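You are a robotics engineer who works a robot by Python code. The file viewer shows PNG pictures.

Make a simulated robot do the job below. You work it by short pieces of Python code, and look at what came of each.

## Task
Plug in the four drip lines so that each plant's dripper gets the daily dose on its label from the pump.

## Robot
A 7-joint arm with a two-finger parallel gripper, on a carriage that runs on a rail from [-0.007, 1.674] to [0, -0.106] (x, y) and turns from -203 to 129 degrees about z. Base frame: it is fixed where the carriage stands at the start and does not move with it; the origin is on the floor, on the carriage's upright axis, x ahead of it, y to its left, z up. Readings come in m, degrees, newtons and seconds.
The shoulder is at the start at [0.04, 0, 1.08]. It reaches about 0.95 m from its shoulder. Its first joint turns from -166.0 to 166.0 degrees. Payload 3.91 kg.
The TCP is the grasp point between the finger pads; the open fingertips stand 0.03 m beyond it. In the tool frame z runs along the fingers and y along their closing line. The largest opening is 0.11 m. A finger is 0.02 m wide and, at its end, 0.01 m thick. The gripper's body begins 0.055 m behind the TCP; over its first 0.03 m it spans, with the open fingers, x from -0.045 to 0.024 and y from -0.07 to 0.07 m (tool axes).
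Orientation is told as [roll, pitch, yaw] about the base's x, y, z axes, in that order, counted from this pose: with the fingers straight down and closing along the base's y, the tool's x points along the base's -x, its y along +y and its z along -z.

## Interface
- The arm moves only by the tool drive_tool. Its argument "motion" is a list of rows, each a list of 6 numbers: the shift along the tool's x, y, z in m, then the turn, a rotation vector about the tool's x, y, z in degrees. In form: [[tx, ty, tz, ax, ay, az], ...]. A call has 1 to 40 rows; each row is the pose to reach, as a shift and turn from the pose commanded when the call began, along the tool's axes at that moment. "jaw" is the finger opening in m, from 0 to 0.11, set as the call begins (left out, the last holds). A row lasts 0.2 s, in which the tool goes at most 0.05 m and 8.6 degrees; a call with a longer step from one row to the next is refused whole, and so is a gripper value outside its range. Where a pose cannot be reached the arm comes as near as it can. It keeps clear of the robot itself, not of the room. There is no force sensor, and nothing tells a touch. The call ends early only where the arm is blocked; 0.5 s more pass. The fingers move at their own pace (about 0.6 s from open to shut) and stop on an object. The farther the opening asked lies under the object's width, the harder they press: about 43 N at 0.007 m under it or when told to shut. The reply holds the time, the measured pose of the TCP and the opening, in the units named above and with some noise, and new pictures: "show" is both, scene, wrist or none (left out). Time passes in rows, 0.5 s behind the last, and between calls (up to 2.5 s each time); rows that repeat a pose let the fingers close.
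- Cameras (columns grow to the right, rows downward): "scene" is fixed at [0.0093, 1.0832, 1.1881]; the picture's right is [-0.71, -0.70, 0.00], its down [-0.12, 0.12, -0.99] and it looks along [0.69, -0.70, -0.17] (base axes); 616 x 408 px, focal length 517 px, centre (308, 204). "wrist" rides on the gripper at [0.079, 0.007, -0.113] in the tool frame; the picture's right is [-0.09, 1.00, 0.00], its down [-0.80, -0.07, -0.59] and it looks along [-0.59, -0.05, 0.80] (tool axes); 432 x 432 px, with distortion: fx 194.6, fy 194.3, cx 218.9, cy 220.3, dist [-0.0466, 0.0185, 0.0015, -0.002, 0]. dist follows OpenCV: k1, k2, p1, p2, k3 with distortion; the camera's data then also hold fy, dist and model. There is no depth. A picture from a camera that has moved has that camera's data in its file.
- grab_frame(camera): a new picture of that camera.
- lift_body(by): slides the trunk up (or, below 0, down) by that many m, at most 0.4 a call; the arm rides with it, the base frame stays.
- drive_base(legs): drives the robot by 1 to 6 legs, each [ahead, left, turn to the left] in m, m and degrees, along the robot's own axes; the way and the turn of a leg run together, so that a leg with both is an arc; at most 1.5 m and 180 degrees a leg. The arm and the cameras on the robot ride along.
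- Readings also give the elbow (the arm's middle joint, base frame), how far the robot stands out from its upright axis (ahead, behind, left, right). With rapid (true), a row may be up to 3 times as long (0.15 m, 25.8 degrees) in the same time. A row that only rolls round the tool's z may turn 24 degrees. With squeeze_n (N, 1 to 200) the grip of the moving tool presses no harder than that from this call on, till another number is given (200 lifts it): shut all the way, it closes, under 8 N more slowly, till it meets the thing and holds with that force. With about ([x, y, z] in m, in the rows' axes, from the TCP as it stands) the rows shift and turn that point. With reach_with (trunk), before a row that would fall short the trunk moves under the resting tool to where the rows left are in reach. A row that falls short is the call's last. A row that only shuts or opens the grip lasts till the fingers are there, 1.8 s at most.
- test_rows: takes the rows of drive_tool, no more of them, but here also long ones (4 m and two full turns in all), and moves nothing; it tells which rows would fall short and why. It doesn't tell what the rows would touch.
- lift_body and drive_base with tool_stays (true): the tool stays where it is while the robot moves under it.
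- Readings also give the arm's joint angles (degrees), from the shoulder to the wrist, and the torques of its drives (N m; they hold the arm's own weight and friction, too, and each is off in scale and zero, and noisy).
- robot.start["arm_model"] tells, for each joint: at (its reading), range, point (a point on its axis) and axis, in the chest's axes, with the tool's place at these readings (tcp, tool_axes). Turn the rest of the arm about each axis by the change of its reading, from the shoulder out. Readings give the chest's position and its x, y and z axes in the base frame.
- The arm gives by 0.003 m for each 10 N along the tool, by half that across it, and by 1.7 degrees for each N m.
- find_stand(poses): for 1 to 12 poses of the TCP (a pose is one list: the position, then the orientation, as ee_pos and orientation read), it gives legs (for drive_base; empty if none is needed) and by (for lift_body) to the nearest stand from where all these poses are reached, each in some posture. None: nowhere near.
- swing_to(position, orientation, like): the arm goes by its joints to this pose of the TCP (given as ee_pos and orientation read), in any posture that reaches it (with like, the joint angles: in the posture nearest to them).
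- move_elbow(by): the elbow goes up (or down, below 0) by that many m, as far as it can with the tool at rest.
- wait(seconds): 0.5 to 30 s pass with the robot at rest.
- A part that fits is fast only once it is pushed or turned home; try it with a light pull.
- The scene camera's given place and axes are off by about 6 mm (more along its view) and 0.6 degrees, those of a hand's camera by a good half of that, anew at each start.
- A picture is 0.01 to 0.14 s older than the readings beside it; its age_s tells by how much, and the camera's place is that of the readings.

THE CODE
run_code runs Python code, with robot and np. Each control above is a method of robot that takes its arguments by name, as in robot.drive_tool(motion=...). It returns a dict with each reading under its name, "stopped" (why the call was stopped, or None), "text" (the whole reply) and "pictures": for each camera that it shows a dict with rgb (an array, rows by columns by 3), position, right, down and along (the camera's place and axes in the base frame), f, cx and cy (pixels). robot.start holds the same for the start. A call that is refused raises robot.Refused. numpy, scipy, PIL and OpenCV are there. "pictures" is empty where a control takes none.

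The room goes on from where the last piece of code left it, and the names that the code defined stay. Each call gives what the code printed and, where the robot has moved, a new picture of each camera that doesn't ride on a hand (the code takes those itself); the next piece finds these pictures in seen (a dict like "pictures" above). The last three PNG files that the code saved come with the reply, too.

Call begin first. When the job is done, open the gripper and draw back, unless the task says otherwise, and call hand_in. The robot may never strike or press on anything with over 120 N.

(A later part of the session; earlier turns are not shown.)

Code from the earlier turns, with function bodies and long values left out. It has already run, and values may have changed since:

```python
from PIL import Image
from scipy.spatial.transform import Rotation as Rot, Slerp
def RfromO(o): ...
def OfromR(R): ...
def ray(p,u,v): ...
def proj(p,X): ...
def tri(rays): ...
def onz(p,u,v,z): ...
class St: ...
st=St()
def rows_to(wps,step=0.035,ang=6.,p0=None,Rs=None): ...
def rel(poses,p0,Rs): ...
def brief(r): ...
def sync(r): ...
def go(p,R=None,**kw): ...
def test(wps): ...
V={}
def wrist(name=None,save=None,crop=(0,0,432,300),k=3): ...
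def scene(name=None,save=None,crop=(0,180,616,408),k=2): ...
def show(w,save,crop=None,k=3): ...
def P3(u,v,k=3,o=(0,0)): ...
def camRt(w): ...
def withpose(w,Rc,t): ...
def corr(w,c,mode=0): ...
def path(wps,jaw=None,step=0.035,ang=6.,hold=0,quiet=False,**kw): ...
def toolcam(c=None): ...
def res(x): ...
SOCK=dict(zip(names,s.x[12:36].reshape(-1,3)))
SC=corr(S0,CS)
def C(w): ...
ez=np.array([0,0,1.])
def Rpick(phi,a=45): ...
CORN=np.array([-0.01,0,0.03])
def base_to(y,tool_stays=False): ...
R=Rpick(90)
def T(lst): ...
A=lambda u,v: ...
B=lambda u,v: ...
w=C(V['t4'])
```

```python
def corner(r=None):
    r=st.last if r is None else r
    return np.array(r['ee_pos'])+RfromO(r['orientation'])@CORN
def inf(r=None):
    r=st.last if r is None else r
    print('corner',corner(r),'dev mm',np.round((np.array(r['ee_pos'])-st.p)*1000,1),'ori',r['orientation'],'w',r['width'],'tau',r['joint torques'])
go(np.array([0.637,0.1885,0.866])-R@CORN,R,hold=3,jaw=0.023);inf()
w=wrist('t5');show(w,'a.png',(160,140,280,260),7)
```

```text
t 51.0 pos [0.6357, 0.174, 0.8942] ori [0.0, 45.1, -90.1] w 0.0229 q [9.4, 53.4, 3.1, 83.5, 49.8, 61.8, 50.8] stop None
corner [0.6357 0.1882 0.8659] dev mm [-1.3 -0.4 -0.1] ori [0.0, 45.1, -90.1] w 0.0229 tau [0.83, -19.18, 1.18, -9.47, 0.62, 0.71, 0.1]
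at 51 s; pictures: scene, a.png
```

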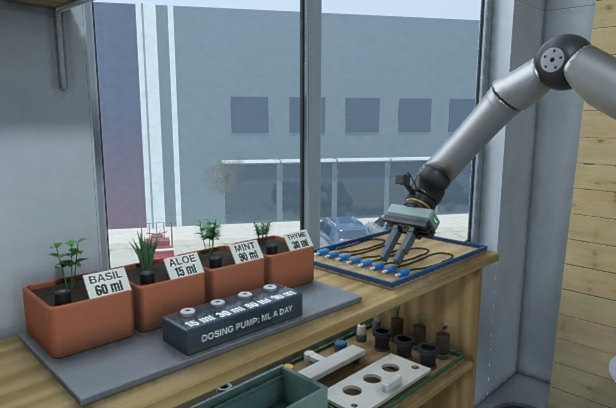

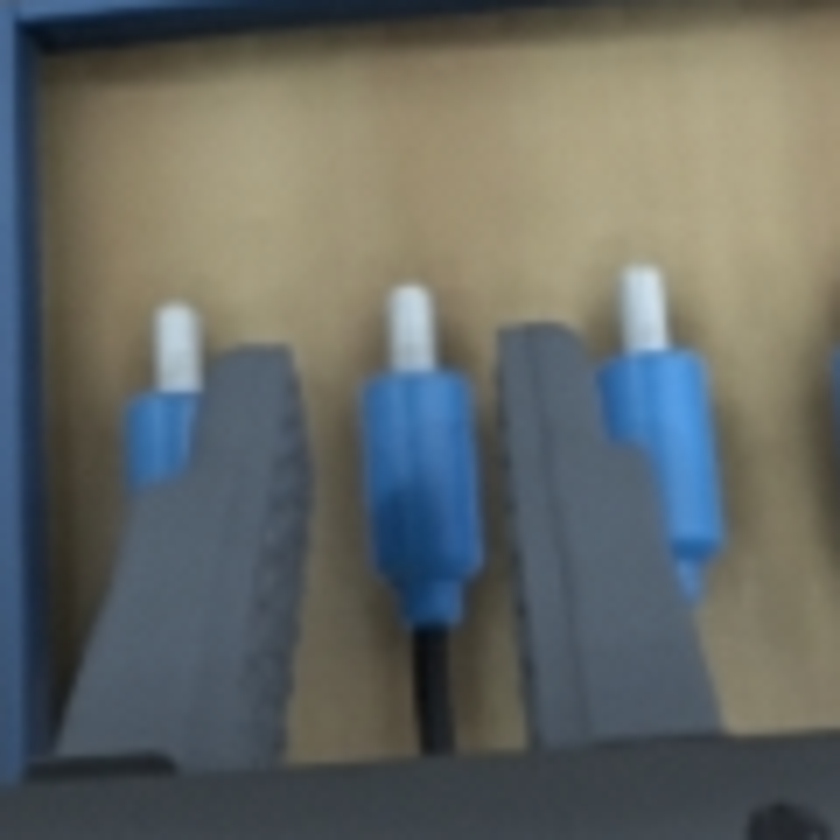

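```python
print(onz(C(V['t5']),*P3(422,470,7,(160,140)),0.852))
for z in [0.856,0.849,0.847,0.8455,0.844,0.843,0.842]:
    go(np.array([0.638,0.1885,z])-R@CORN,R,hold=1,quiet=True,step=0.005);print(z,end=' ');inf()
    if corner()[2]-z>0.0015: break
w=wrist('t6');show(w,'a.png',(160,140,280,260),7)
```

```text
[0.6368 0.1925 0.852 ]
0.856 corner [0.6369 0.189  0.856 ] dev mm [-1.1  0.4  0. ] ori [0.0, 45.1, -90.1] w 0.0229 tau [0.78, -18.93, 1.38, -9.96, 0.68, 0.72, 0.1]
0.849 corner [0.6384 0.1884 0.8485] dev mm [ 0.4 -0.2 -0.5] ori [-0.1, 45.1, -90.1] w 0.0229 tau [0.86, -19.27, 1.37, -9.75, 0.65, 0.83, 0.08]
0.847 corner [0.6377 0.1883 0.8492] dev mm [-0.3 -0.3  2.2] ori [0.0, 45.1, -90.1] w 0.0229 tau [0.79, -18.69, 1.4, -9.21, 0.65, 0.64, 0.04]
at 53 s; pictures: scene, a.png
```

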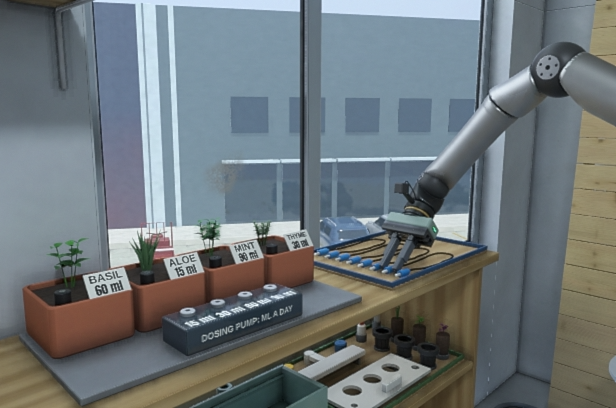

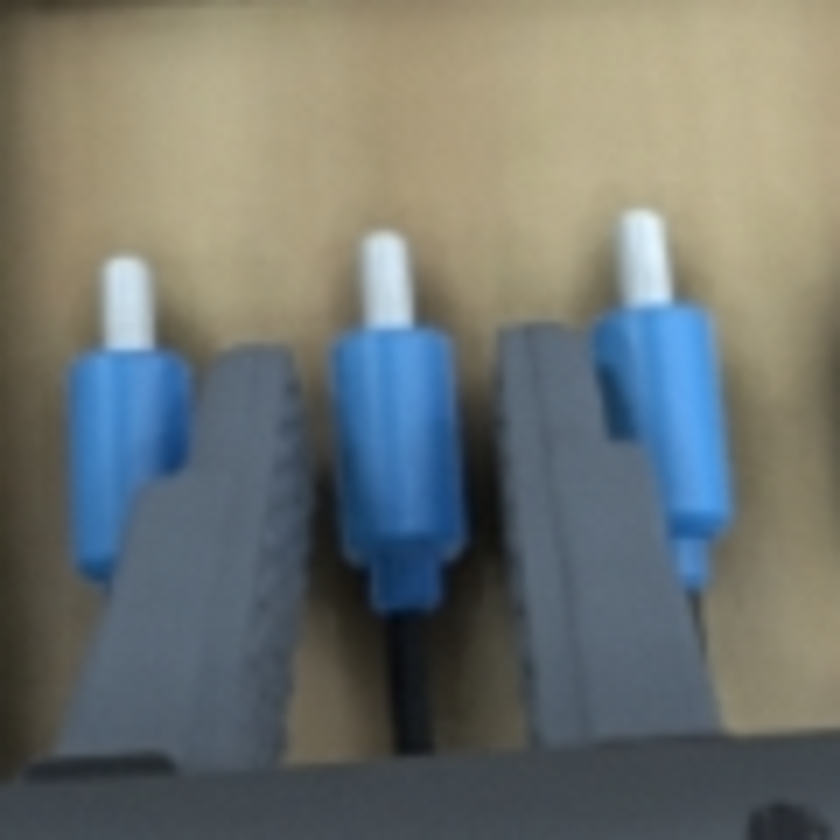

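```python
for z in [0.8455,0.844,0.8425,0.841,0.8395]:
    go(np.array([0.6375,0.1885,z])-R@CORN,R,hold=1,quiet=True,step=0.005);print(z,end=' ');inf()
    if st.last['joint torques'][1]>-15.5: break
w=wrist('t6');show(w,'a.png',(160,140,280,260),7)
```

```text
0.8455 corner [0.6362 0.1875 0.8469] dev mm [-1.3 -1.1  1.4] ori [0.0, 45.1, -90.1] w 0.0229 tau [1.14, -18.92, 1.54, -8.86, 0.6, 0.62, 0.05]
0.844 corner [0.636  0.1875 0.8469] dev mm [-1.6 -1.1  2.9] ori [0.1, 45.1, -90.0] w 0.0231 tau [0.63, -16.55, 1.31, -7.58, 0.07, 0.41, 0.04]
0.8425 corner [0.636  0.1876 0.8469] dev mm [-1.5 -1.1  4.3] ori [0.0, 45.4, -90.0] w 0.0231 tau [1.08, -15.47, 0.42, -7.66, -0.25, -0.25, 0.06]
at 55 s; pictures: scene, a.png
```

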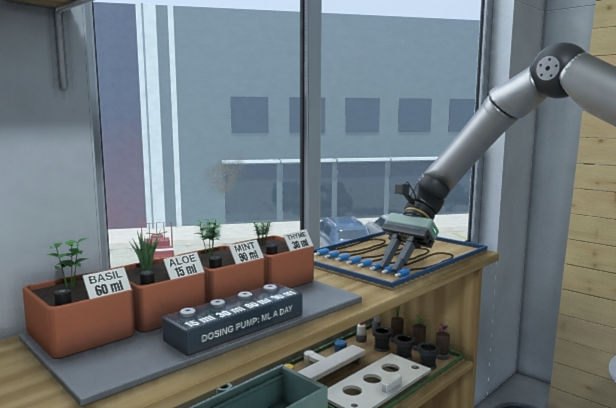

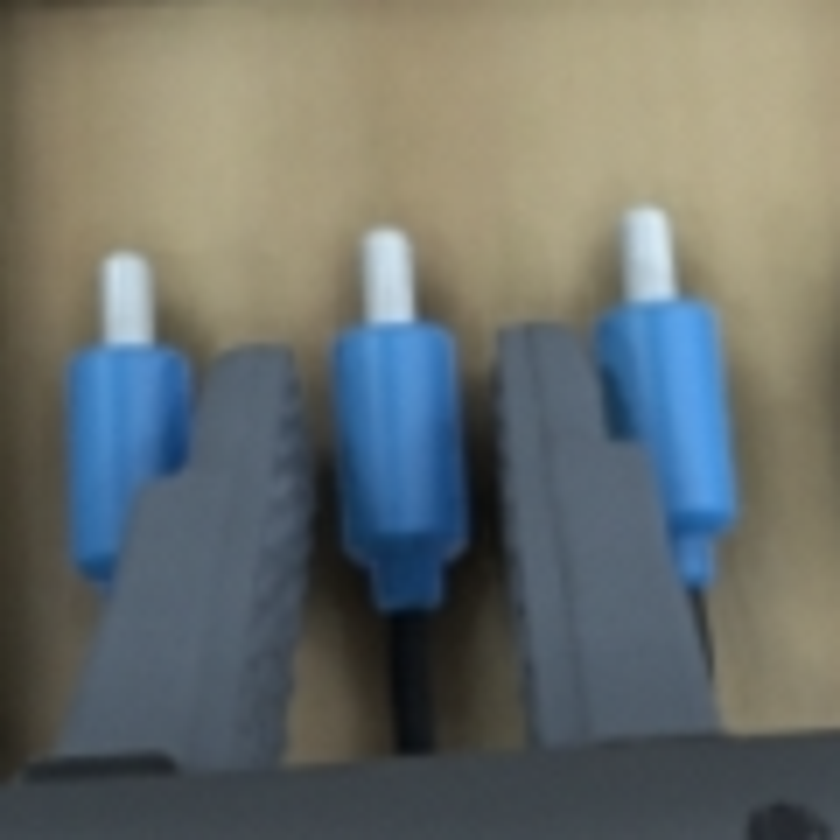

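```python
ZT=0.847
go(np.array([0.6375,0.1885,0.8475])-R@CORN,R,hold=1,quiet=True,step=0.005);inf()
go(st.p,R,jaw=0.0,hold=4,quiet=True);inf()
w=wrist('g1');show(w,'a.png',(160,140,280,260),7)
go(st.p+[0,0,0.06],R,step=0.015,quiet=True);inf()
w=wrist('g2');show(w,'b.png',(160,140,280,260),7)
```

```text
corner [0.6385 0.1877 0.8463] dev mm [ 1.  -0.9 -1.3] ori [-0.1, 45.2, -90.2] w 0.0232 tau [0.4, -19.18, 0.93, -9.23, 0.51, 0.76, 0.15]
corner [0.6366 0.1889 0.8487] dev mm [-0.9  0.3  1.1] ori [-0.1, 45.2, -90.2] w 0.0134 tau [0.74, -19.06, 1.22, -9.51, 0.63, 0.76, 0.12]
corner [0.6371 0.1895 0.9084] dev mm [-0.4  0.9  0.8] ori [0.0, 45.2, -90.1] w 0.0134 tau [0.82, -18.2, 1.4, -10.62, 0.74, 0.82, 0.07]
at 58 s; pictures: scene, a.png, b.png
```

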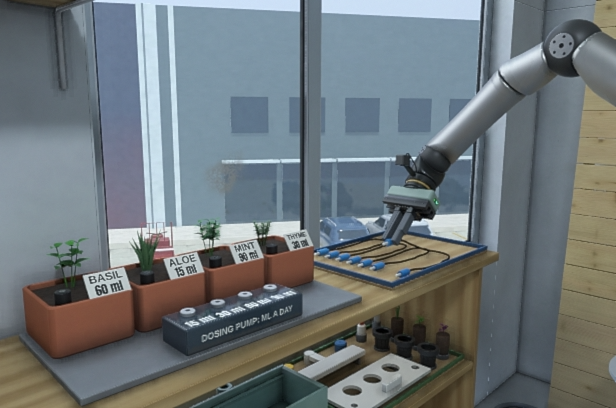

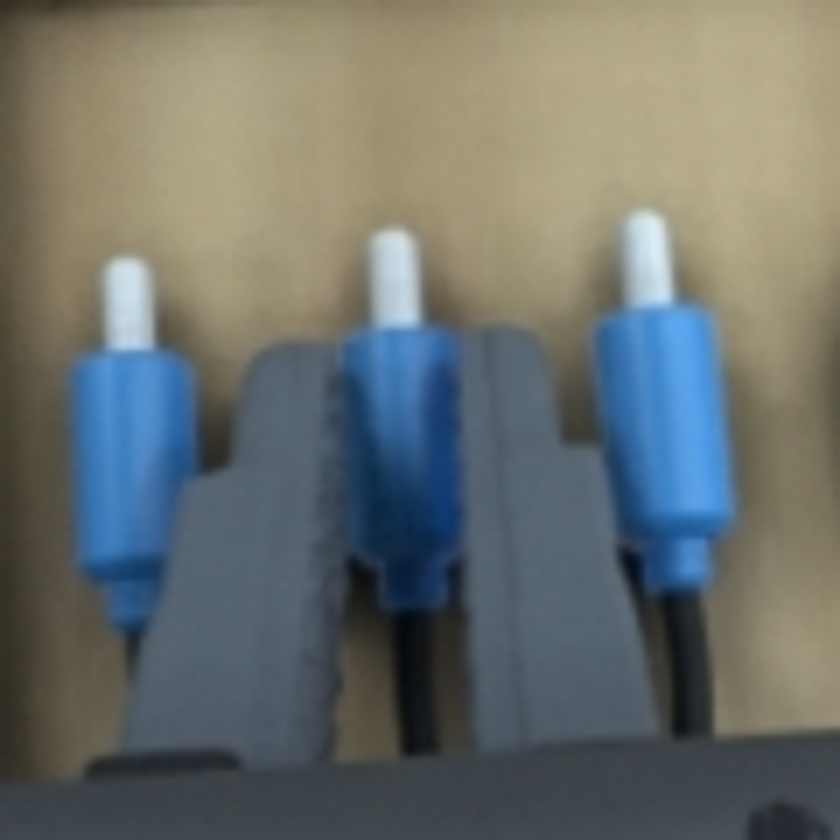

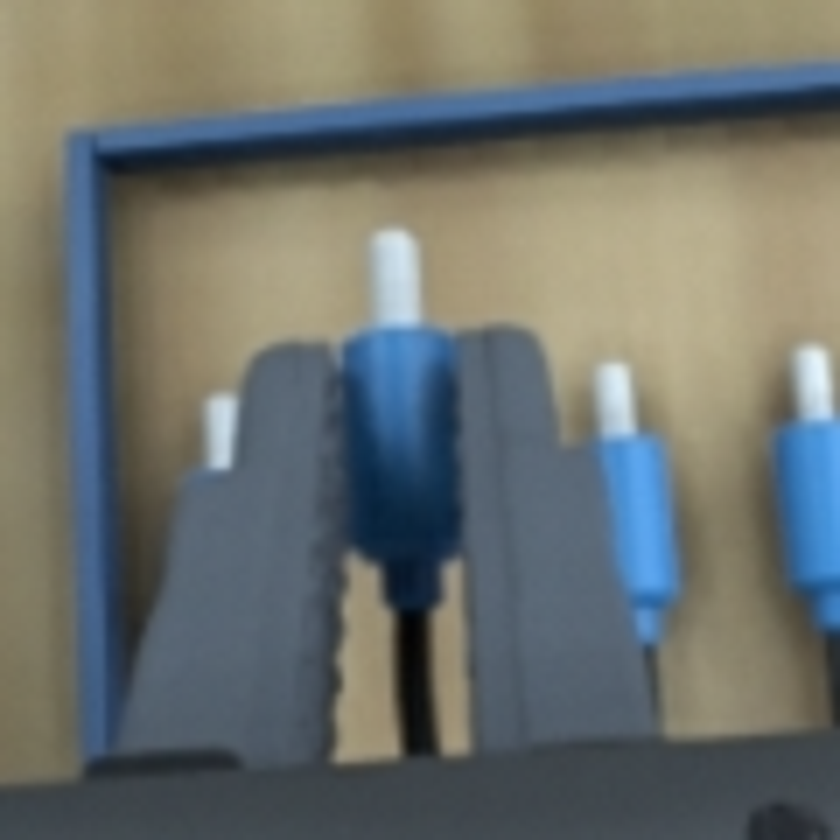

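```python
AX=np.array([1,0,1])/np.sqrt(2);NRM=np.array([1,0,-1])/np.sqrt(2)
def tip_in_tool(uv,h=0.0075):
    o,d=ray(toolcam(),*uv);t=(h-(o-CORN)@NRM)/(d@NRM);return o+t*d
TIP=tip_in_tool(P3(394,232,7,(160,140)));print(TIP,(TIP-CORN)@AX)
RI=RfromO([0,-45,0])
path([([0.637,0.20,1.02],R),([0.62,0.25,1.06],RfromO([0,0,-80])),([0.62,0.32,1.05],RI)],step=0.02,ang=5)
scene('s','a.png',(200,130,520,330),4);wrist('w','b.png')
```

```text
[0.0168 0.0004 0.0462] 0.030407049566954326
t 65.7 pos [0.618, 0.321, 1.0499] ori [0.1, -45.0, 0.0] w 0.0134 q [-48.9, 27.3, -28.2, 107.3, -43.4, 10.2, 68.6] stop None
at 66 s; pictures: scene, a.png, b.png
```

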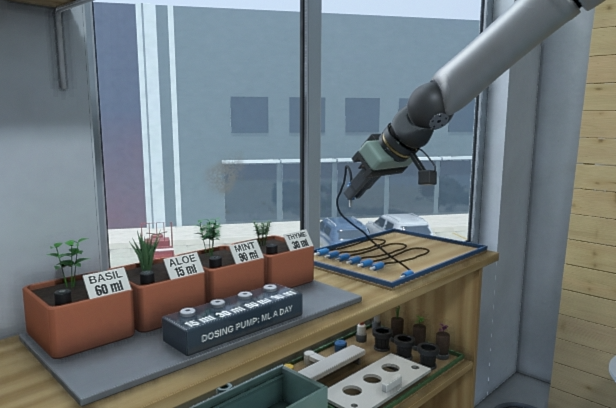

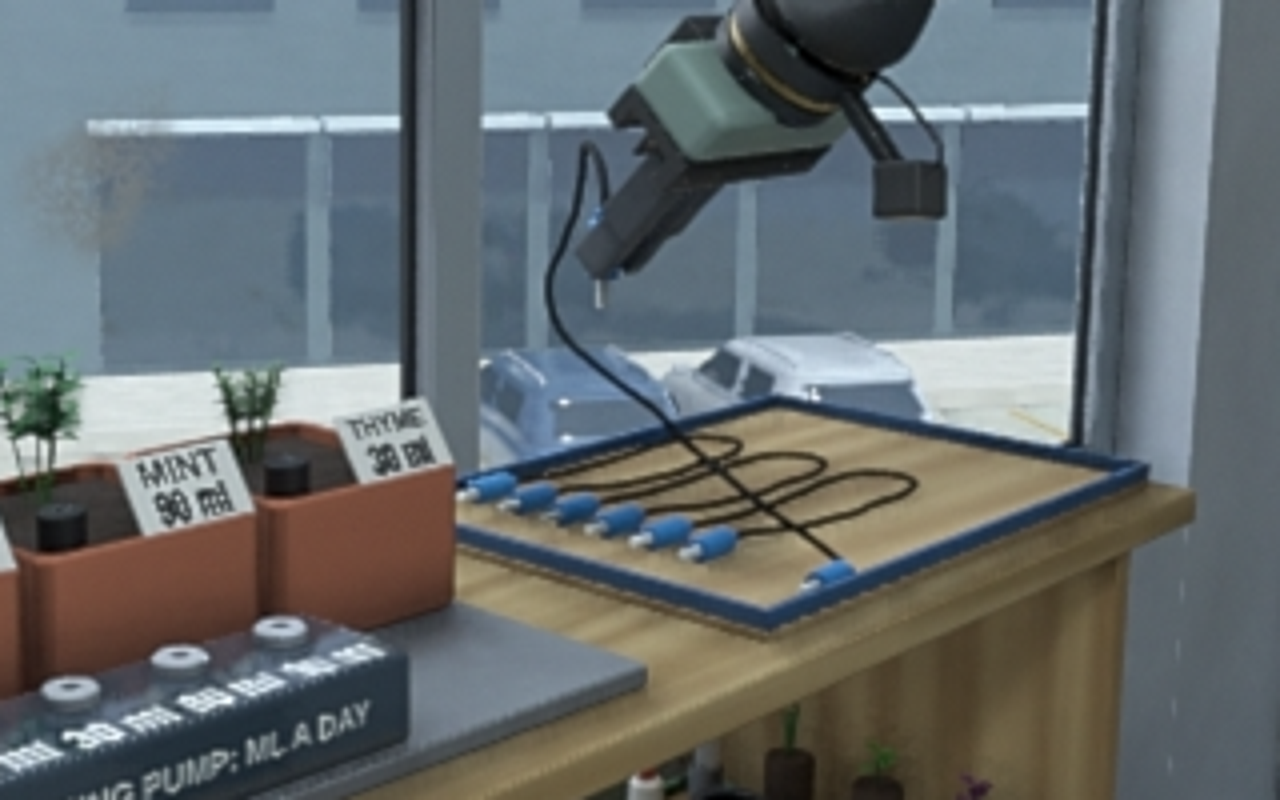

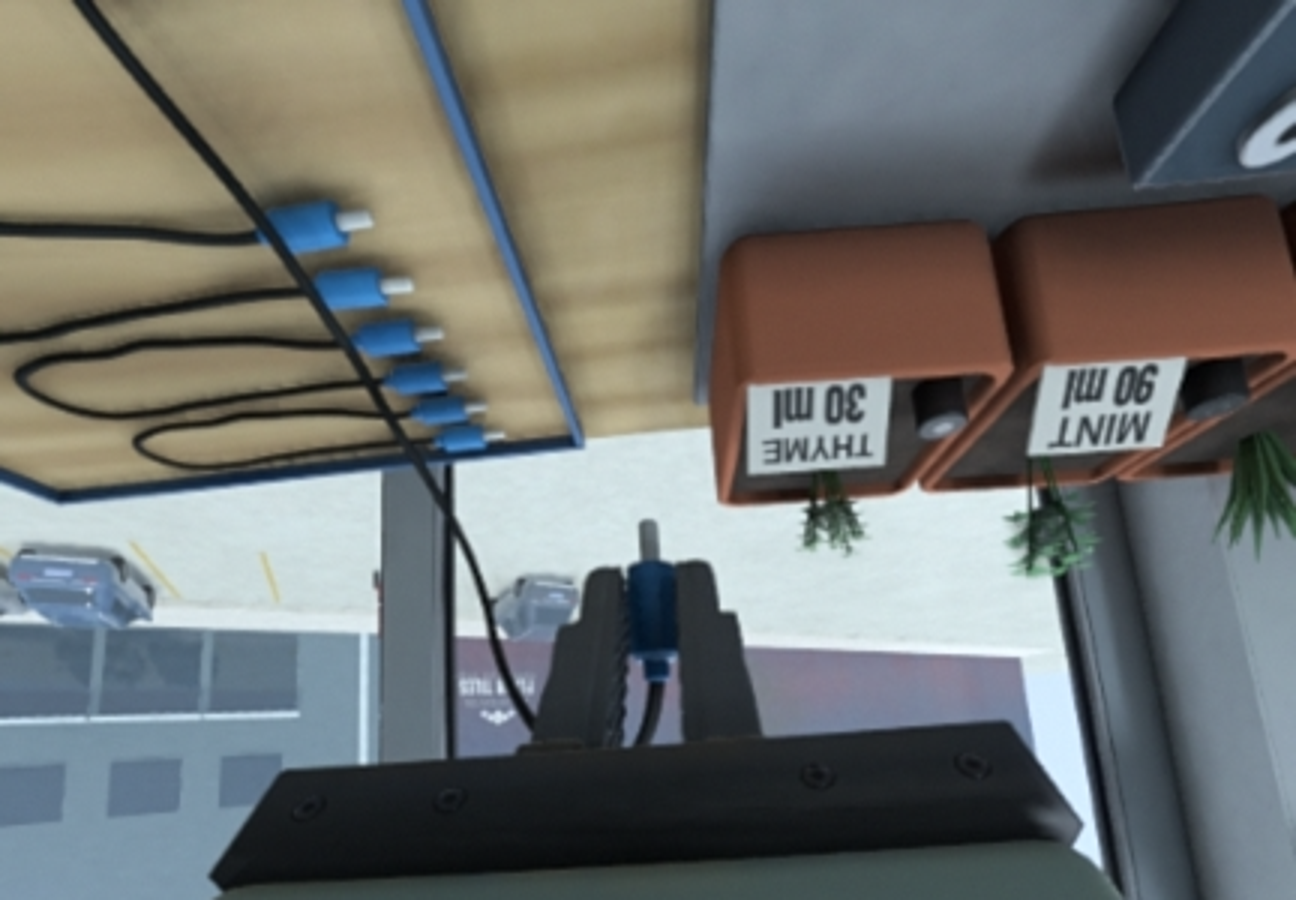

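```python
path([([0.575,0.26,1.12],RI),([0.565,0.25,1.22],RI)],step=0.015)
scene('s','a.png',(250,20,520,330),3)
```

```text
t 69.0 pos [0.5646, 0.2509, 1.2195] ori [0.2, -44.8, -0.2] w 0.0134 q [-39.4, 3.1, -19.2, 107.7, -28.3, 29.5, 40.7] stop None
at 69 s; pictures: scene, a.png
```

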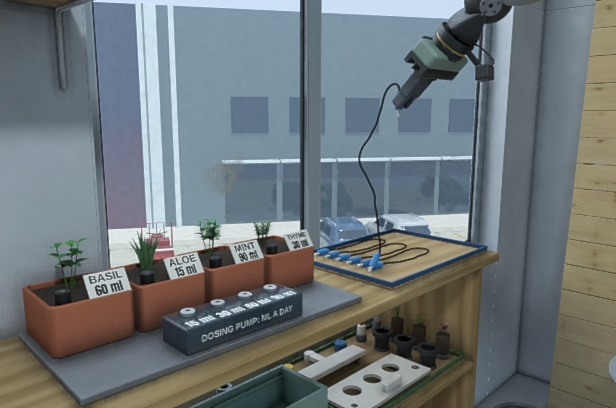

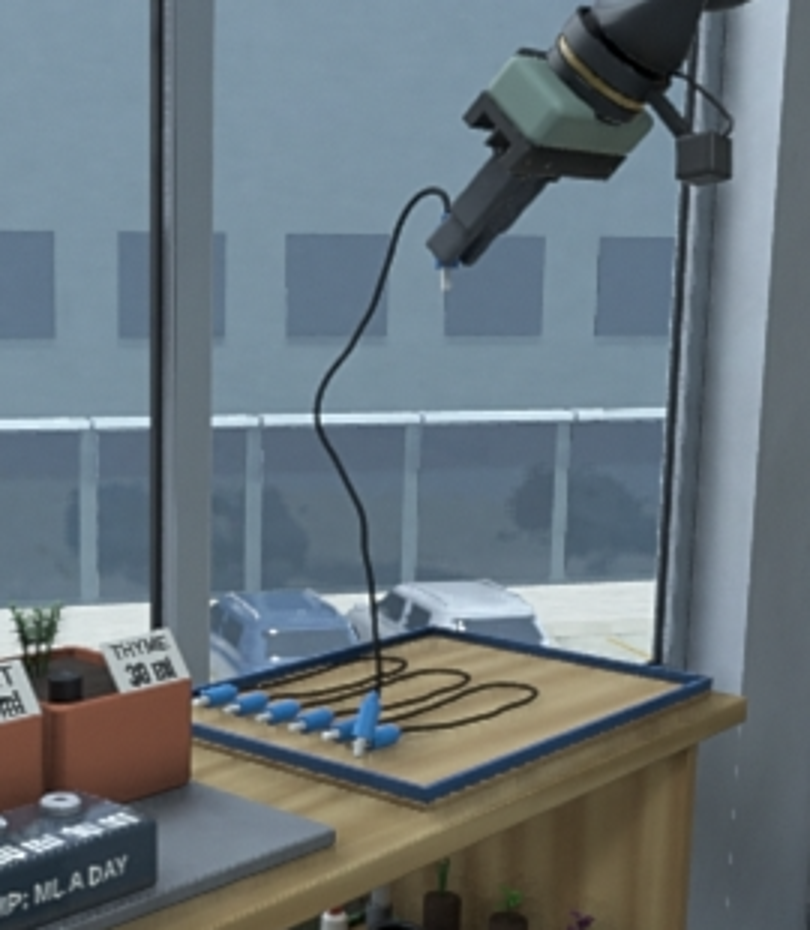

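```python
path([([0.565,0.25,1.27],RI)],step=0.015)
r=base_to(0.25)
robot.wait(seconds=1.5)
scene('s','a.png',(200,20,520,340),3);wrist('w','b.png')
```

```text
t 73.5 pos [0.5641, 0.2518, 1.2699] ori [0.2, -44.8, -0.2] w 0.0133 q [-38.9, 1.6, -18.3, 101.2, -24.1, 36.8, 35.2] stop None
t 75.2 pos [0.5645, 0.3998, 1.2706] ori [0.2, -44.8, -0.1] w 0.0133 q [-38.9, 1.6, -18.3, 101.3, -24.1, 36.7, 35.3] stop None
[-0.0031, 0.2477, 0.1] [-0.0005, 0.2524, 1.0794]
at 78 s; pictures: scene, a.png, b.png
```

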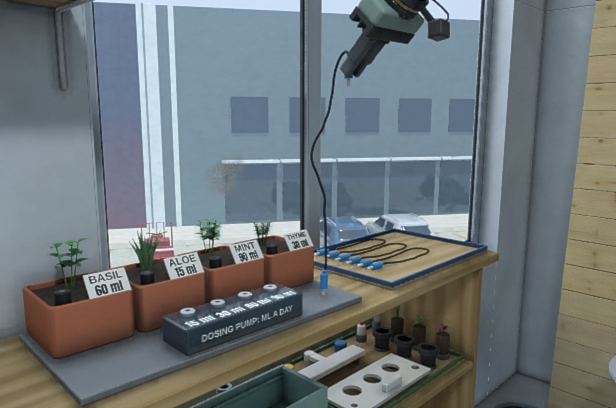

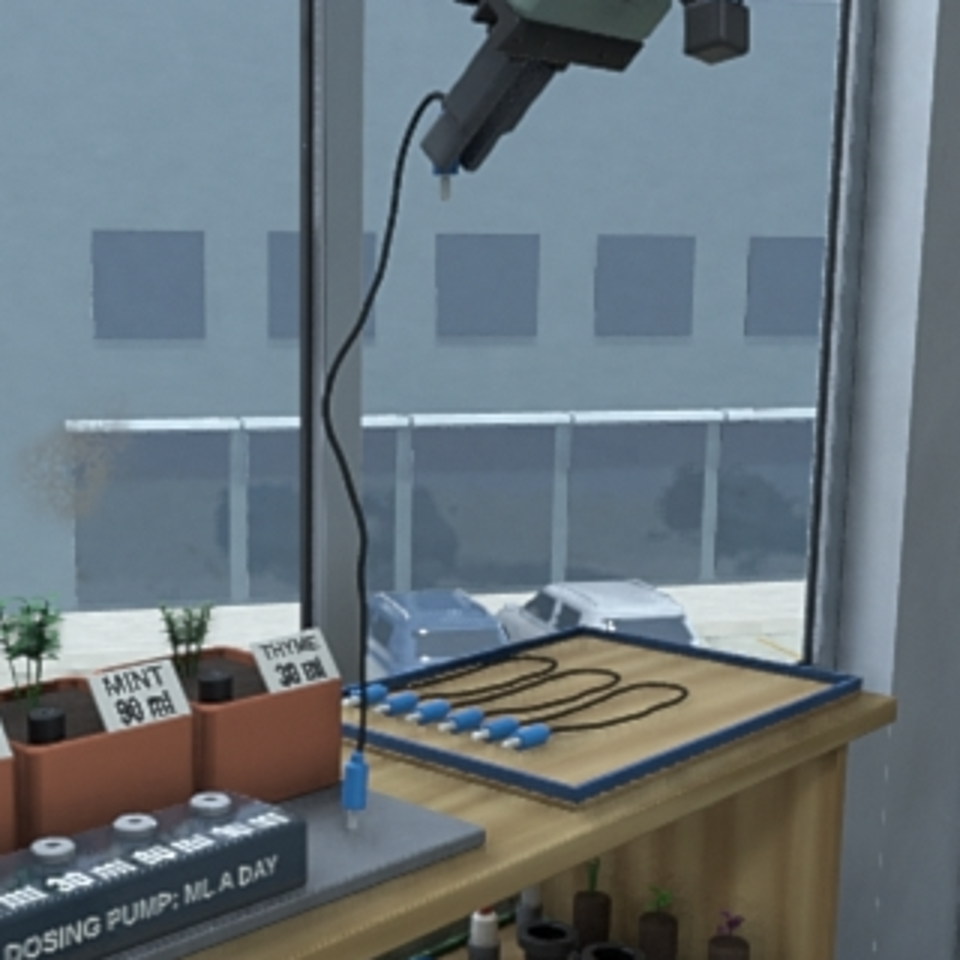

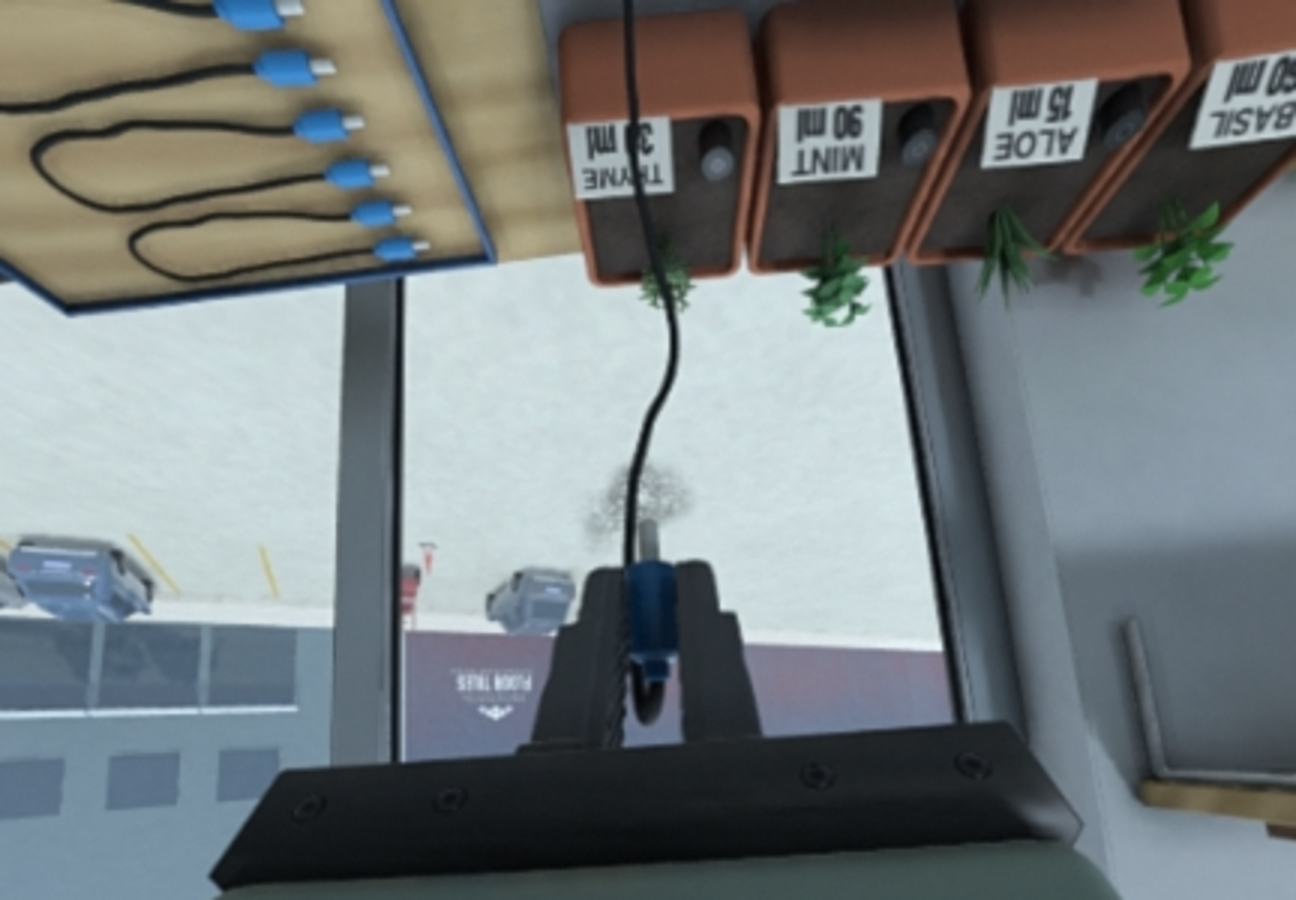

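```python
o,d=ray(SC,*P3(352,828,3,(200,20)));print(o+d*(0.40-o[1])/d[1])
path([([0.555,0.31,1.275],RI)],step=0.008,hold=5)
scene('s','a.png',(200,20,520,340),3)
```

```text
[0.6523 0.4    0.842 ]
t 84.0 pos [0.5551, 0.3096, 1.2751] ori [0.2, -44.8, -0.1] w 0.0133 q [-33.5, -3.8, -23.6, 105.9, -14.9, 33.8, 18.7] stop None
at 85 s; pictures: scene, a.png
```

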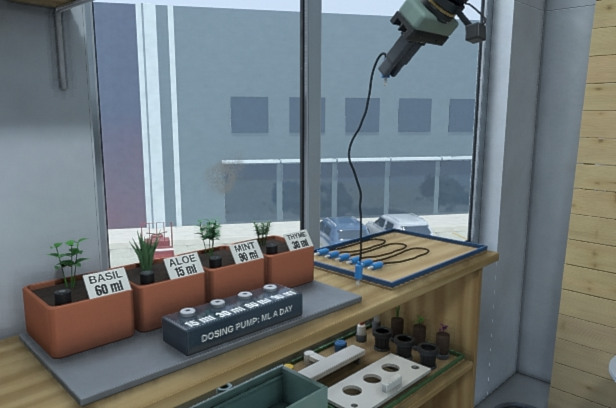

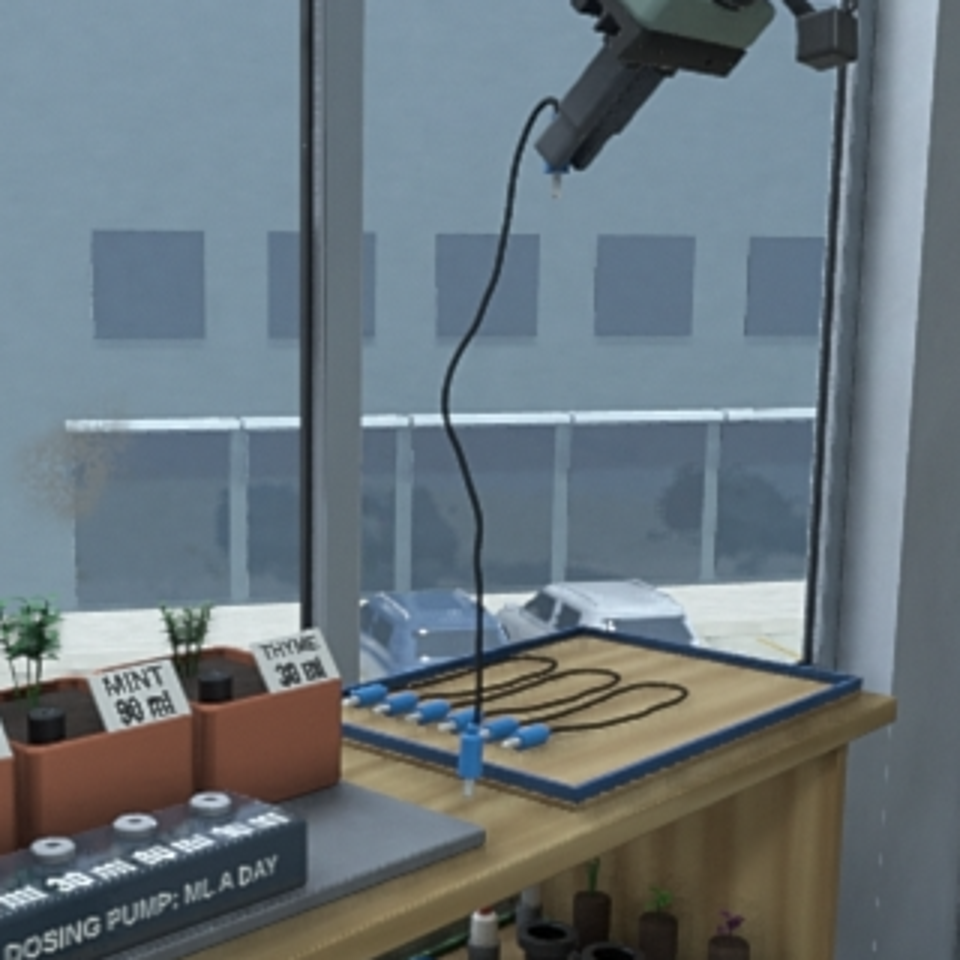

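```python
path([([0.555,0.32,1.25],RI),([0.565,0.40,1.20],RI),([0.59,0.50,1.12],RI)],step=0.012)
scene('s','a.png',(150,100,470,360),3)
tgt=SOCK['15']+[0,0,0.035]-RI@TIP;print(tgt)
path([([0.61,0.60,1.04],RI),(tgt,RI)],step=0.012)
scene('s','b.png',(130,180,450,380),4);wrist('w','c.png')
```

```text
t 91.9 pos [0.5891, 0.4992, 1.1203] ori [0.0, -45.0, -0.1] w 0.0133 q [-46.8, 18.6, -19.1, 105.2, -43.0, 23.0, 66.1] stop None
[0.6239 0.6857 0.9753]
t 96.5 pos [0.6217, 0.6844, 0.9747] ori [0.0, -45.0, -0.1] w 0.0133 q [-56.4, 49.1, -19.4, 79.7, -41.3, 26.4, 81.1] stop None
at 96 s; pictures: scene, a.png, b.png, c.png
```

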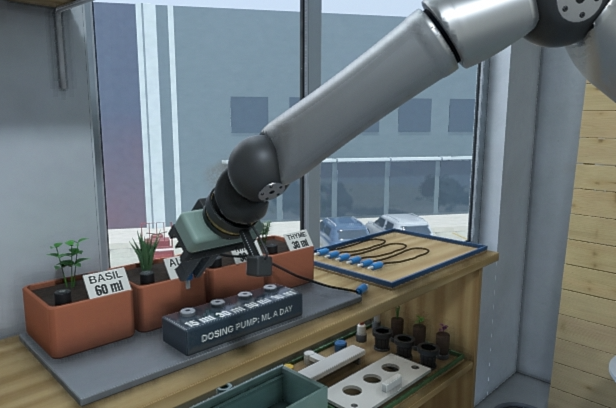

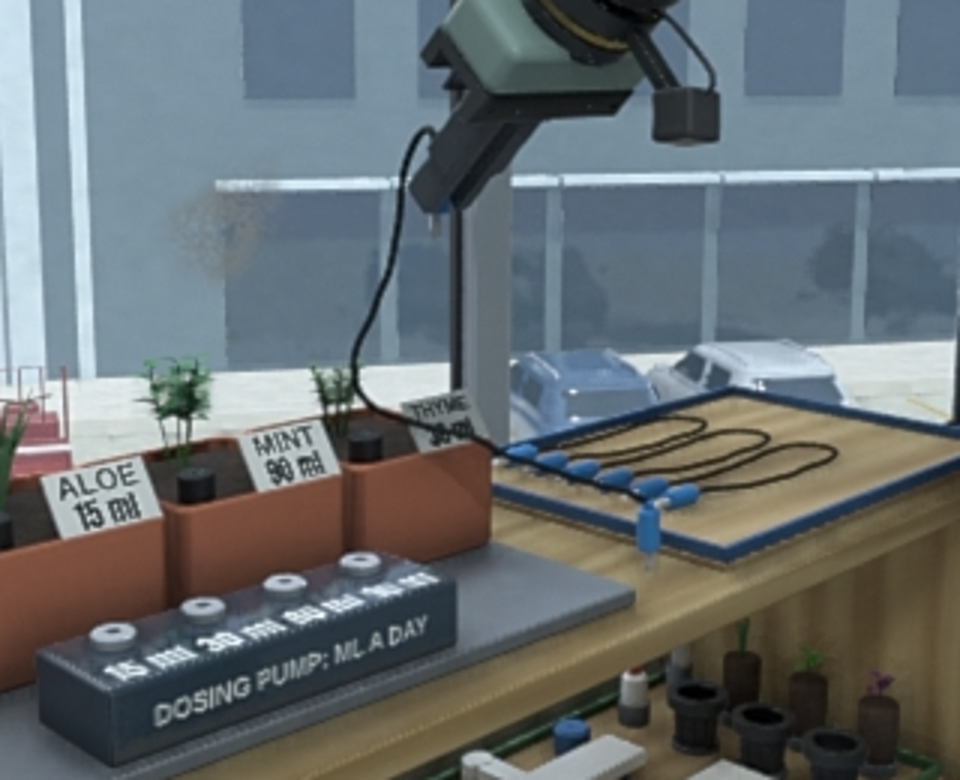

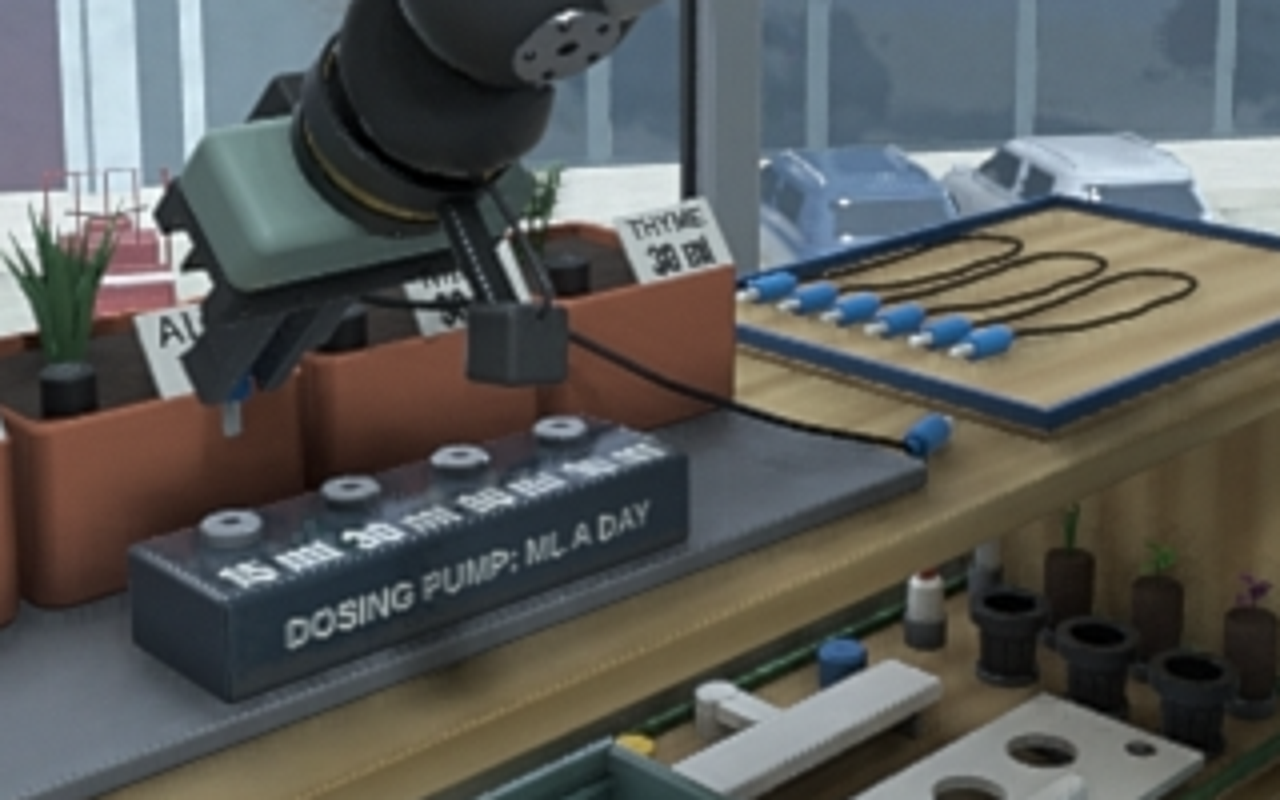

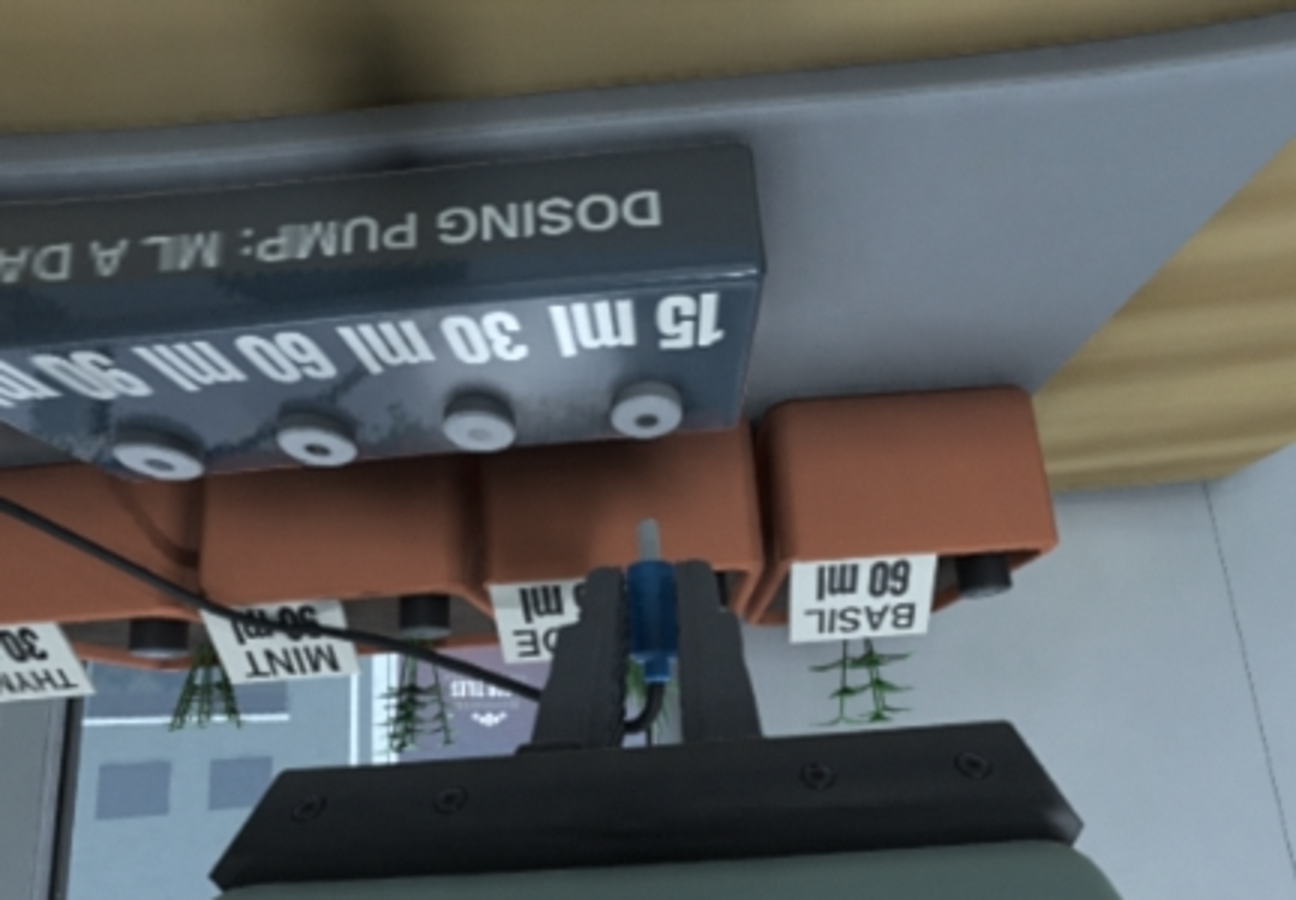

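```python
def savg(n=4):
    fr=[robot.grab_frame(camera='scene')['pictures']['scene'] for i in range(n)]
    w=dict(fr[0]);w['rgb']=np.mean([f['rgb'].astype(float) for f in fr],0).round().astype(np.uint8);return w
def look(n,k=12,h=32):
    w=wrist('lw');u,v=216,178;global LO
    a=Image.fromarray(w['rgb']).crop((u-30,v-30,u+30,v+50)).resize((60*10,80*10),Image.BICUBIC)
    s=savg();V['ls']=s;us,vs=proj(SC,SOCK[n])[0].round().astype(int);LO=(us-20,vs-38)
    b=Image.fromarray(s['rgb']).crop((us-20,vs-38,us+20,vs+12)).resize((40*16,50*16),Image.BICUBIC)
    g=(np.array(b)/255.)**0.7*255;b=Image.fromarray(g.astype(np.uint8))
    im=Image.new('RGB',(1240,800));im.paste(a,(0,0));im.paste(b,(600,0));im.save('look.png')
    tp=np.array(st.last['ee_pos'])+RfromO(st.last['orientation'])@TIP
    print('tip',tp,'tip-sock mm',np.round((tp-SOCK[n])*1000,1),'cmd',np.round((st.p+st.R@TIP-SOCK[n])*1000,1))
    print('pred wrist: sock',((proj(C(w),SOCK[n])[0]-[u-30,v-30]+.5)*10).round(),'tip',((proj(toolcam(),TIP)[0]-[u-30,v-30]+.5)*10).round(),' scene: sock',((proj(SC,SOCK[n])[0]-LO+.5)*16+[600,0]).round(),'tip',((proj(SC,tp)[0]-LO+.5)*16+[600,0]).round())
def tipto(n,off,**kw):
    return go(SOCK[n]+np.array(off)/1000-RI@TIP,RI,quiet=True,**kw)
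tipto('15',[1,1,6],step=0.008,hold=2);look('15')
```

```text
tip [0.6449 0.6847 0.9004] tip-sock mm [ 0.2 -1.3  4.6] cmd [1. 1. 6.]
pred wrist: sock [301. 192.] tip [304. 252.]  scene: sock [934. 620.] tip [943. 568.]
at 98 s; pictures: scene, look.png
```

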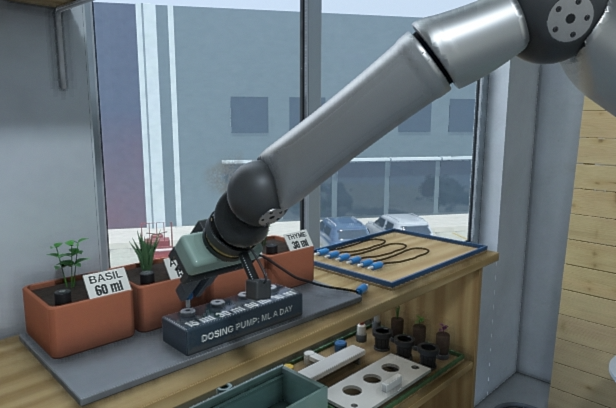

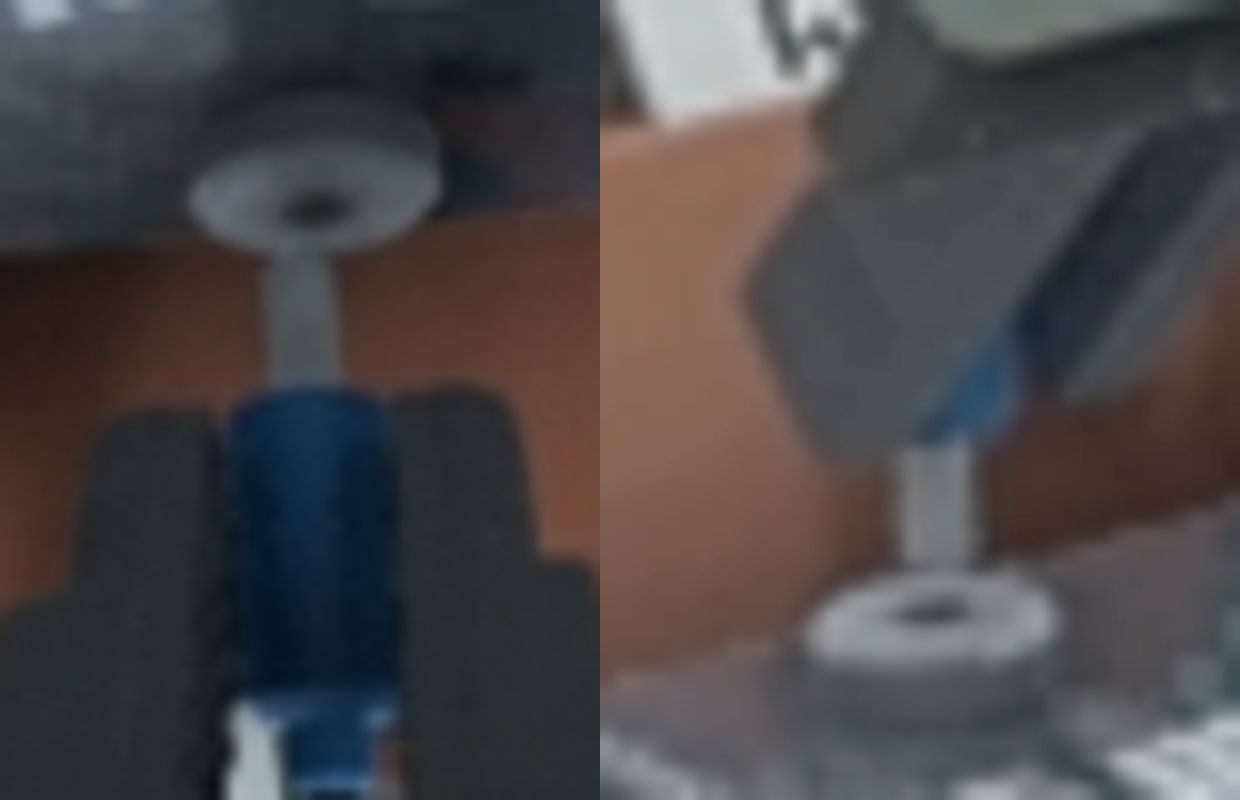

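```python
tipto('15',[0,2.2,3],step=0.008,hold=2);look('15');inf()
```

```text
tip [0.6444 0.686  0.8984] tip-sock mm [-0.3 -0.   2.6] cmd [0.  2.2 3. ]
pred wrist: sock [303. 220.] tip [304. 252.]  scene: sock [934. 620.] tip [935. 594.]
corner [0.6519 0.6857 0.9288] dev mm [-0.3 -2.2 -0.4] ori [0.0, -45.0, -0.1] w 0.0133 tau [0.69, -19.18, -4.95, -10.97, -0.58, -0.08, 0.11]
at 98 s; pictures: scene, look.png
```

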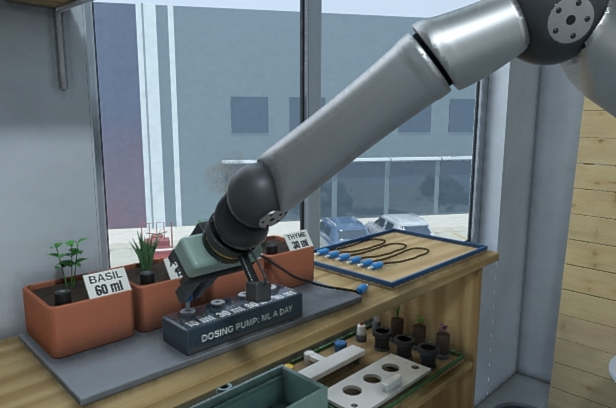

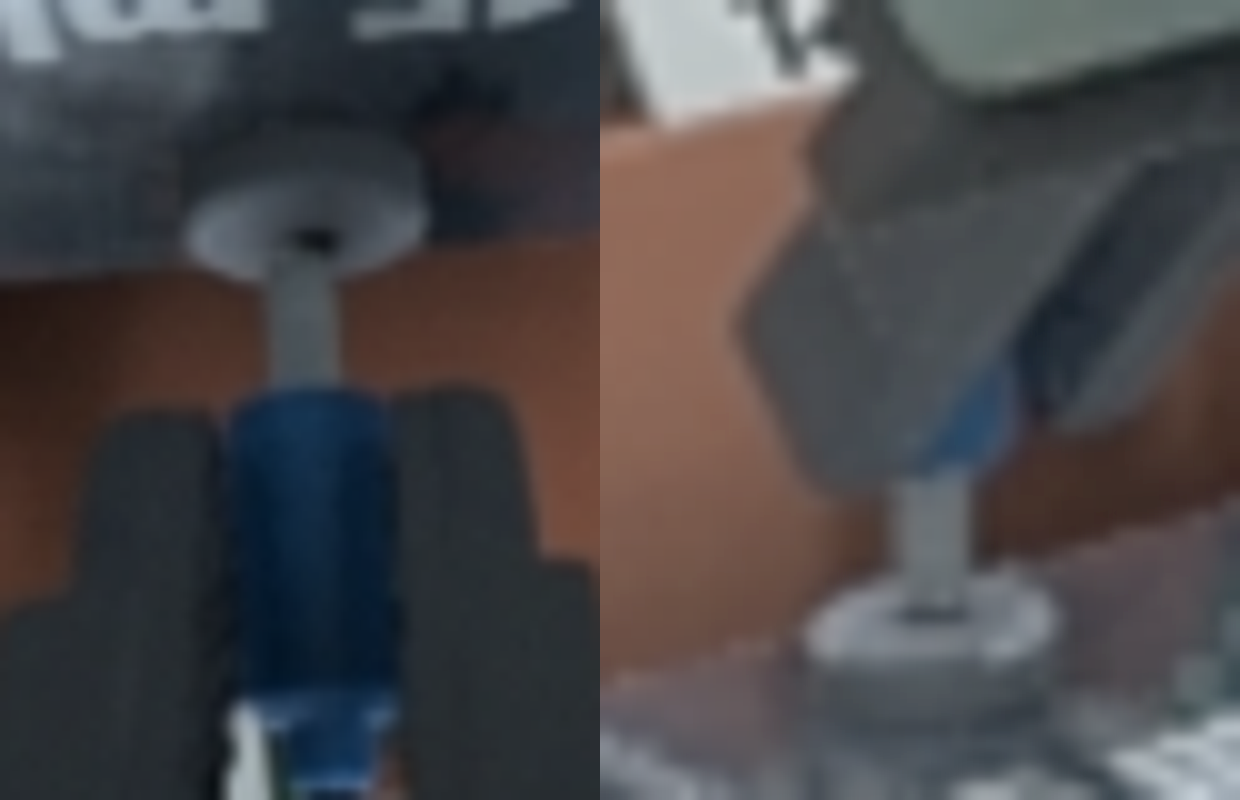

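```python
AM=robot.start['arm_model']
def fk(q):
    Rr=np.eye(3);t=np.zeros(3);ax=[];pt=[]
    for i in range(7):
        a=Rr@np.array(AM['axis'][i]);a/=np.linalg.norm(a);p_=Rr@np.array(AM['point'][i])+t;ax.append(a);pt.append(p_)
        Q=Rot.from_rotvec(a*np.radians(q[i]-AM['at'][i])).as_matrix();Rr=Q@Rr;t=Q@(t-p_)+p_
    return np.array(ax),np.array(pt),Rr@np.array(AM['tcp'])+t,Rr@np.array(AM['tool_axes']).T
def force(tau0,r=None,pt_tool=None):
    r=st.last if r is None else r
    ax,pt,tcp,Rt=fk(r['joint angles']);X=tcp+Rt@(TIP if pt_tool is None else pt_tool)
    J=np.cross(ax,X-pt);wt=1/np.array([.5,.6,.4,.5,.15,.15,.1])
    return -np.linalg.lstsq(J*wt[:,None],(np.array(r['joint torques'])-tau0)*wt,rcond=None)[0]
def tipm():
    return np.array(st.last['ee_pos'])+RfromO(st.last['orientation'])@TIP
def push(n,xy,zs,fmax=20,tau0=None):
    global TAU0
    if tau0 is None: TAU0=np.array(st.last['joint torques'])
    for z in zs:
        go(SOCK[n]+np.array([xy[0],xy[1],z])/1000-RI@TIP,RI,quiet=True,step=0.004,hold=1)
        F=force(TAU0);print(z,'tip',np.round((tipm()-SOCK[n])*1000,1),'F',F.round(1),st.last['orientation'],st.last['width'])
        if F[2]>fmax: break
push('15',(-0.7,2.7),[1,-1,-3,-5,-7],fmax=10);look('15')
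```

```text
1 tip [-2.9  1.6  1.3] F [-0.9 -0.2  0.1] [0.1, -44.9, 0.0] 0.0133
-1 tip [-0.5  0.5 -0.9] F [-0.6 -0.2 -0. ] [0.1, -45.0, -0.1] 0.0133
-3 tip [-1.3  1.8 -1.7] F [-3.7 -2.5  3.1] [-0.1, -44.9, 0.0] 0.0133
-5 tip [-2.2  0.7 -2.7] F [-3.2 -2.9  4. ] [-0.1, -45.0, -0.1] 0.0133
-7 tip [-1.2  0.8 -6.4] F [-3.5 -3.3  4.1] [-0.1, -45.0, -0.1] 0.0133
tip [0.6435 0.6868 0.8894] tip-sock mm [-1.2  0.8 -6.4] cmd [-0.7  2.7 -7. ]
pred wrist: sock [287. 314.] tip [304. 252.]  scene: sock [934. 620.] tip [937. 692.]
at 101 s; pictures: scene, look.png
```

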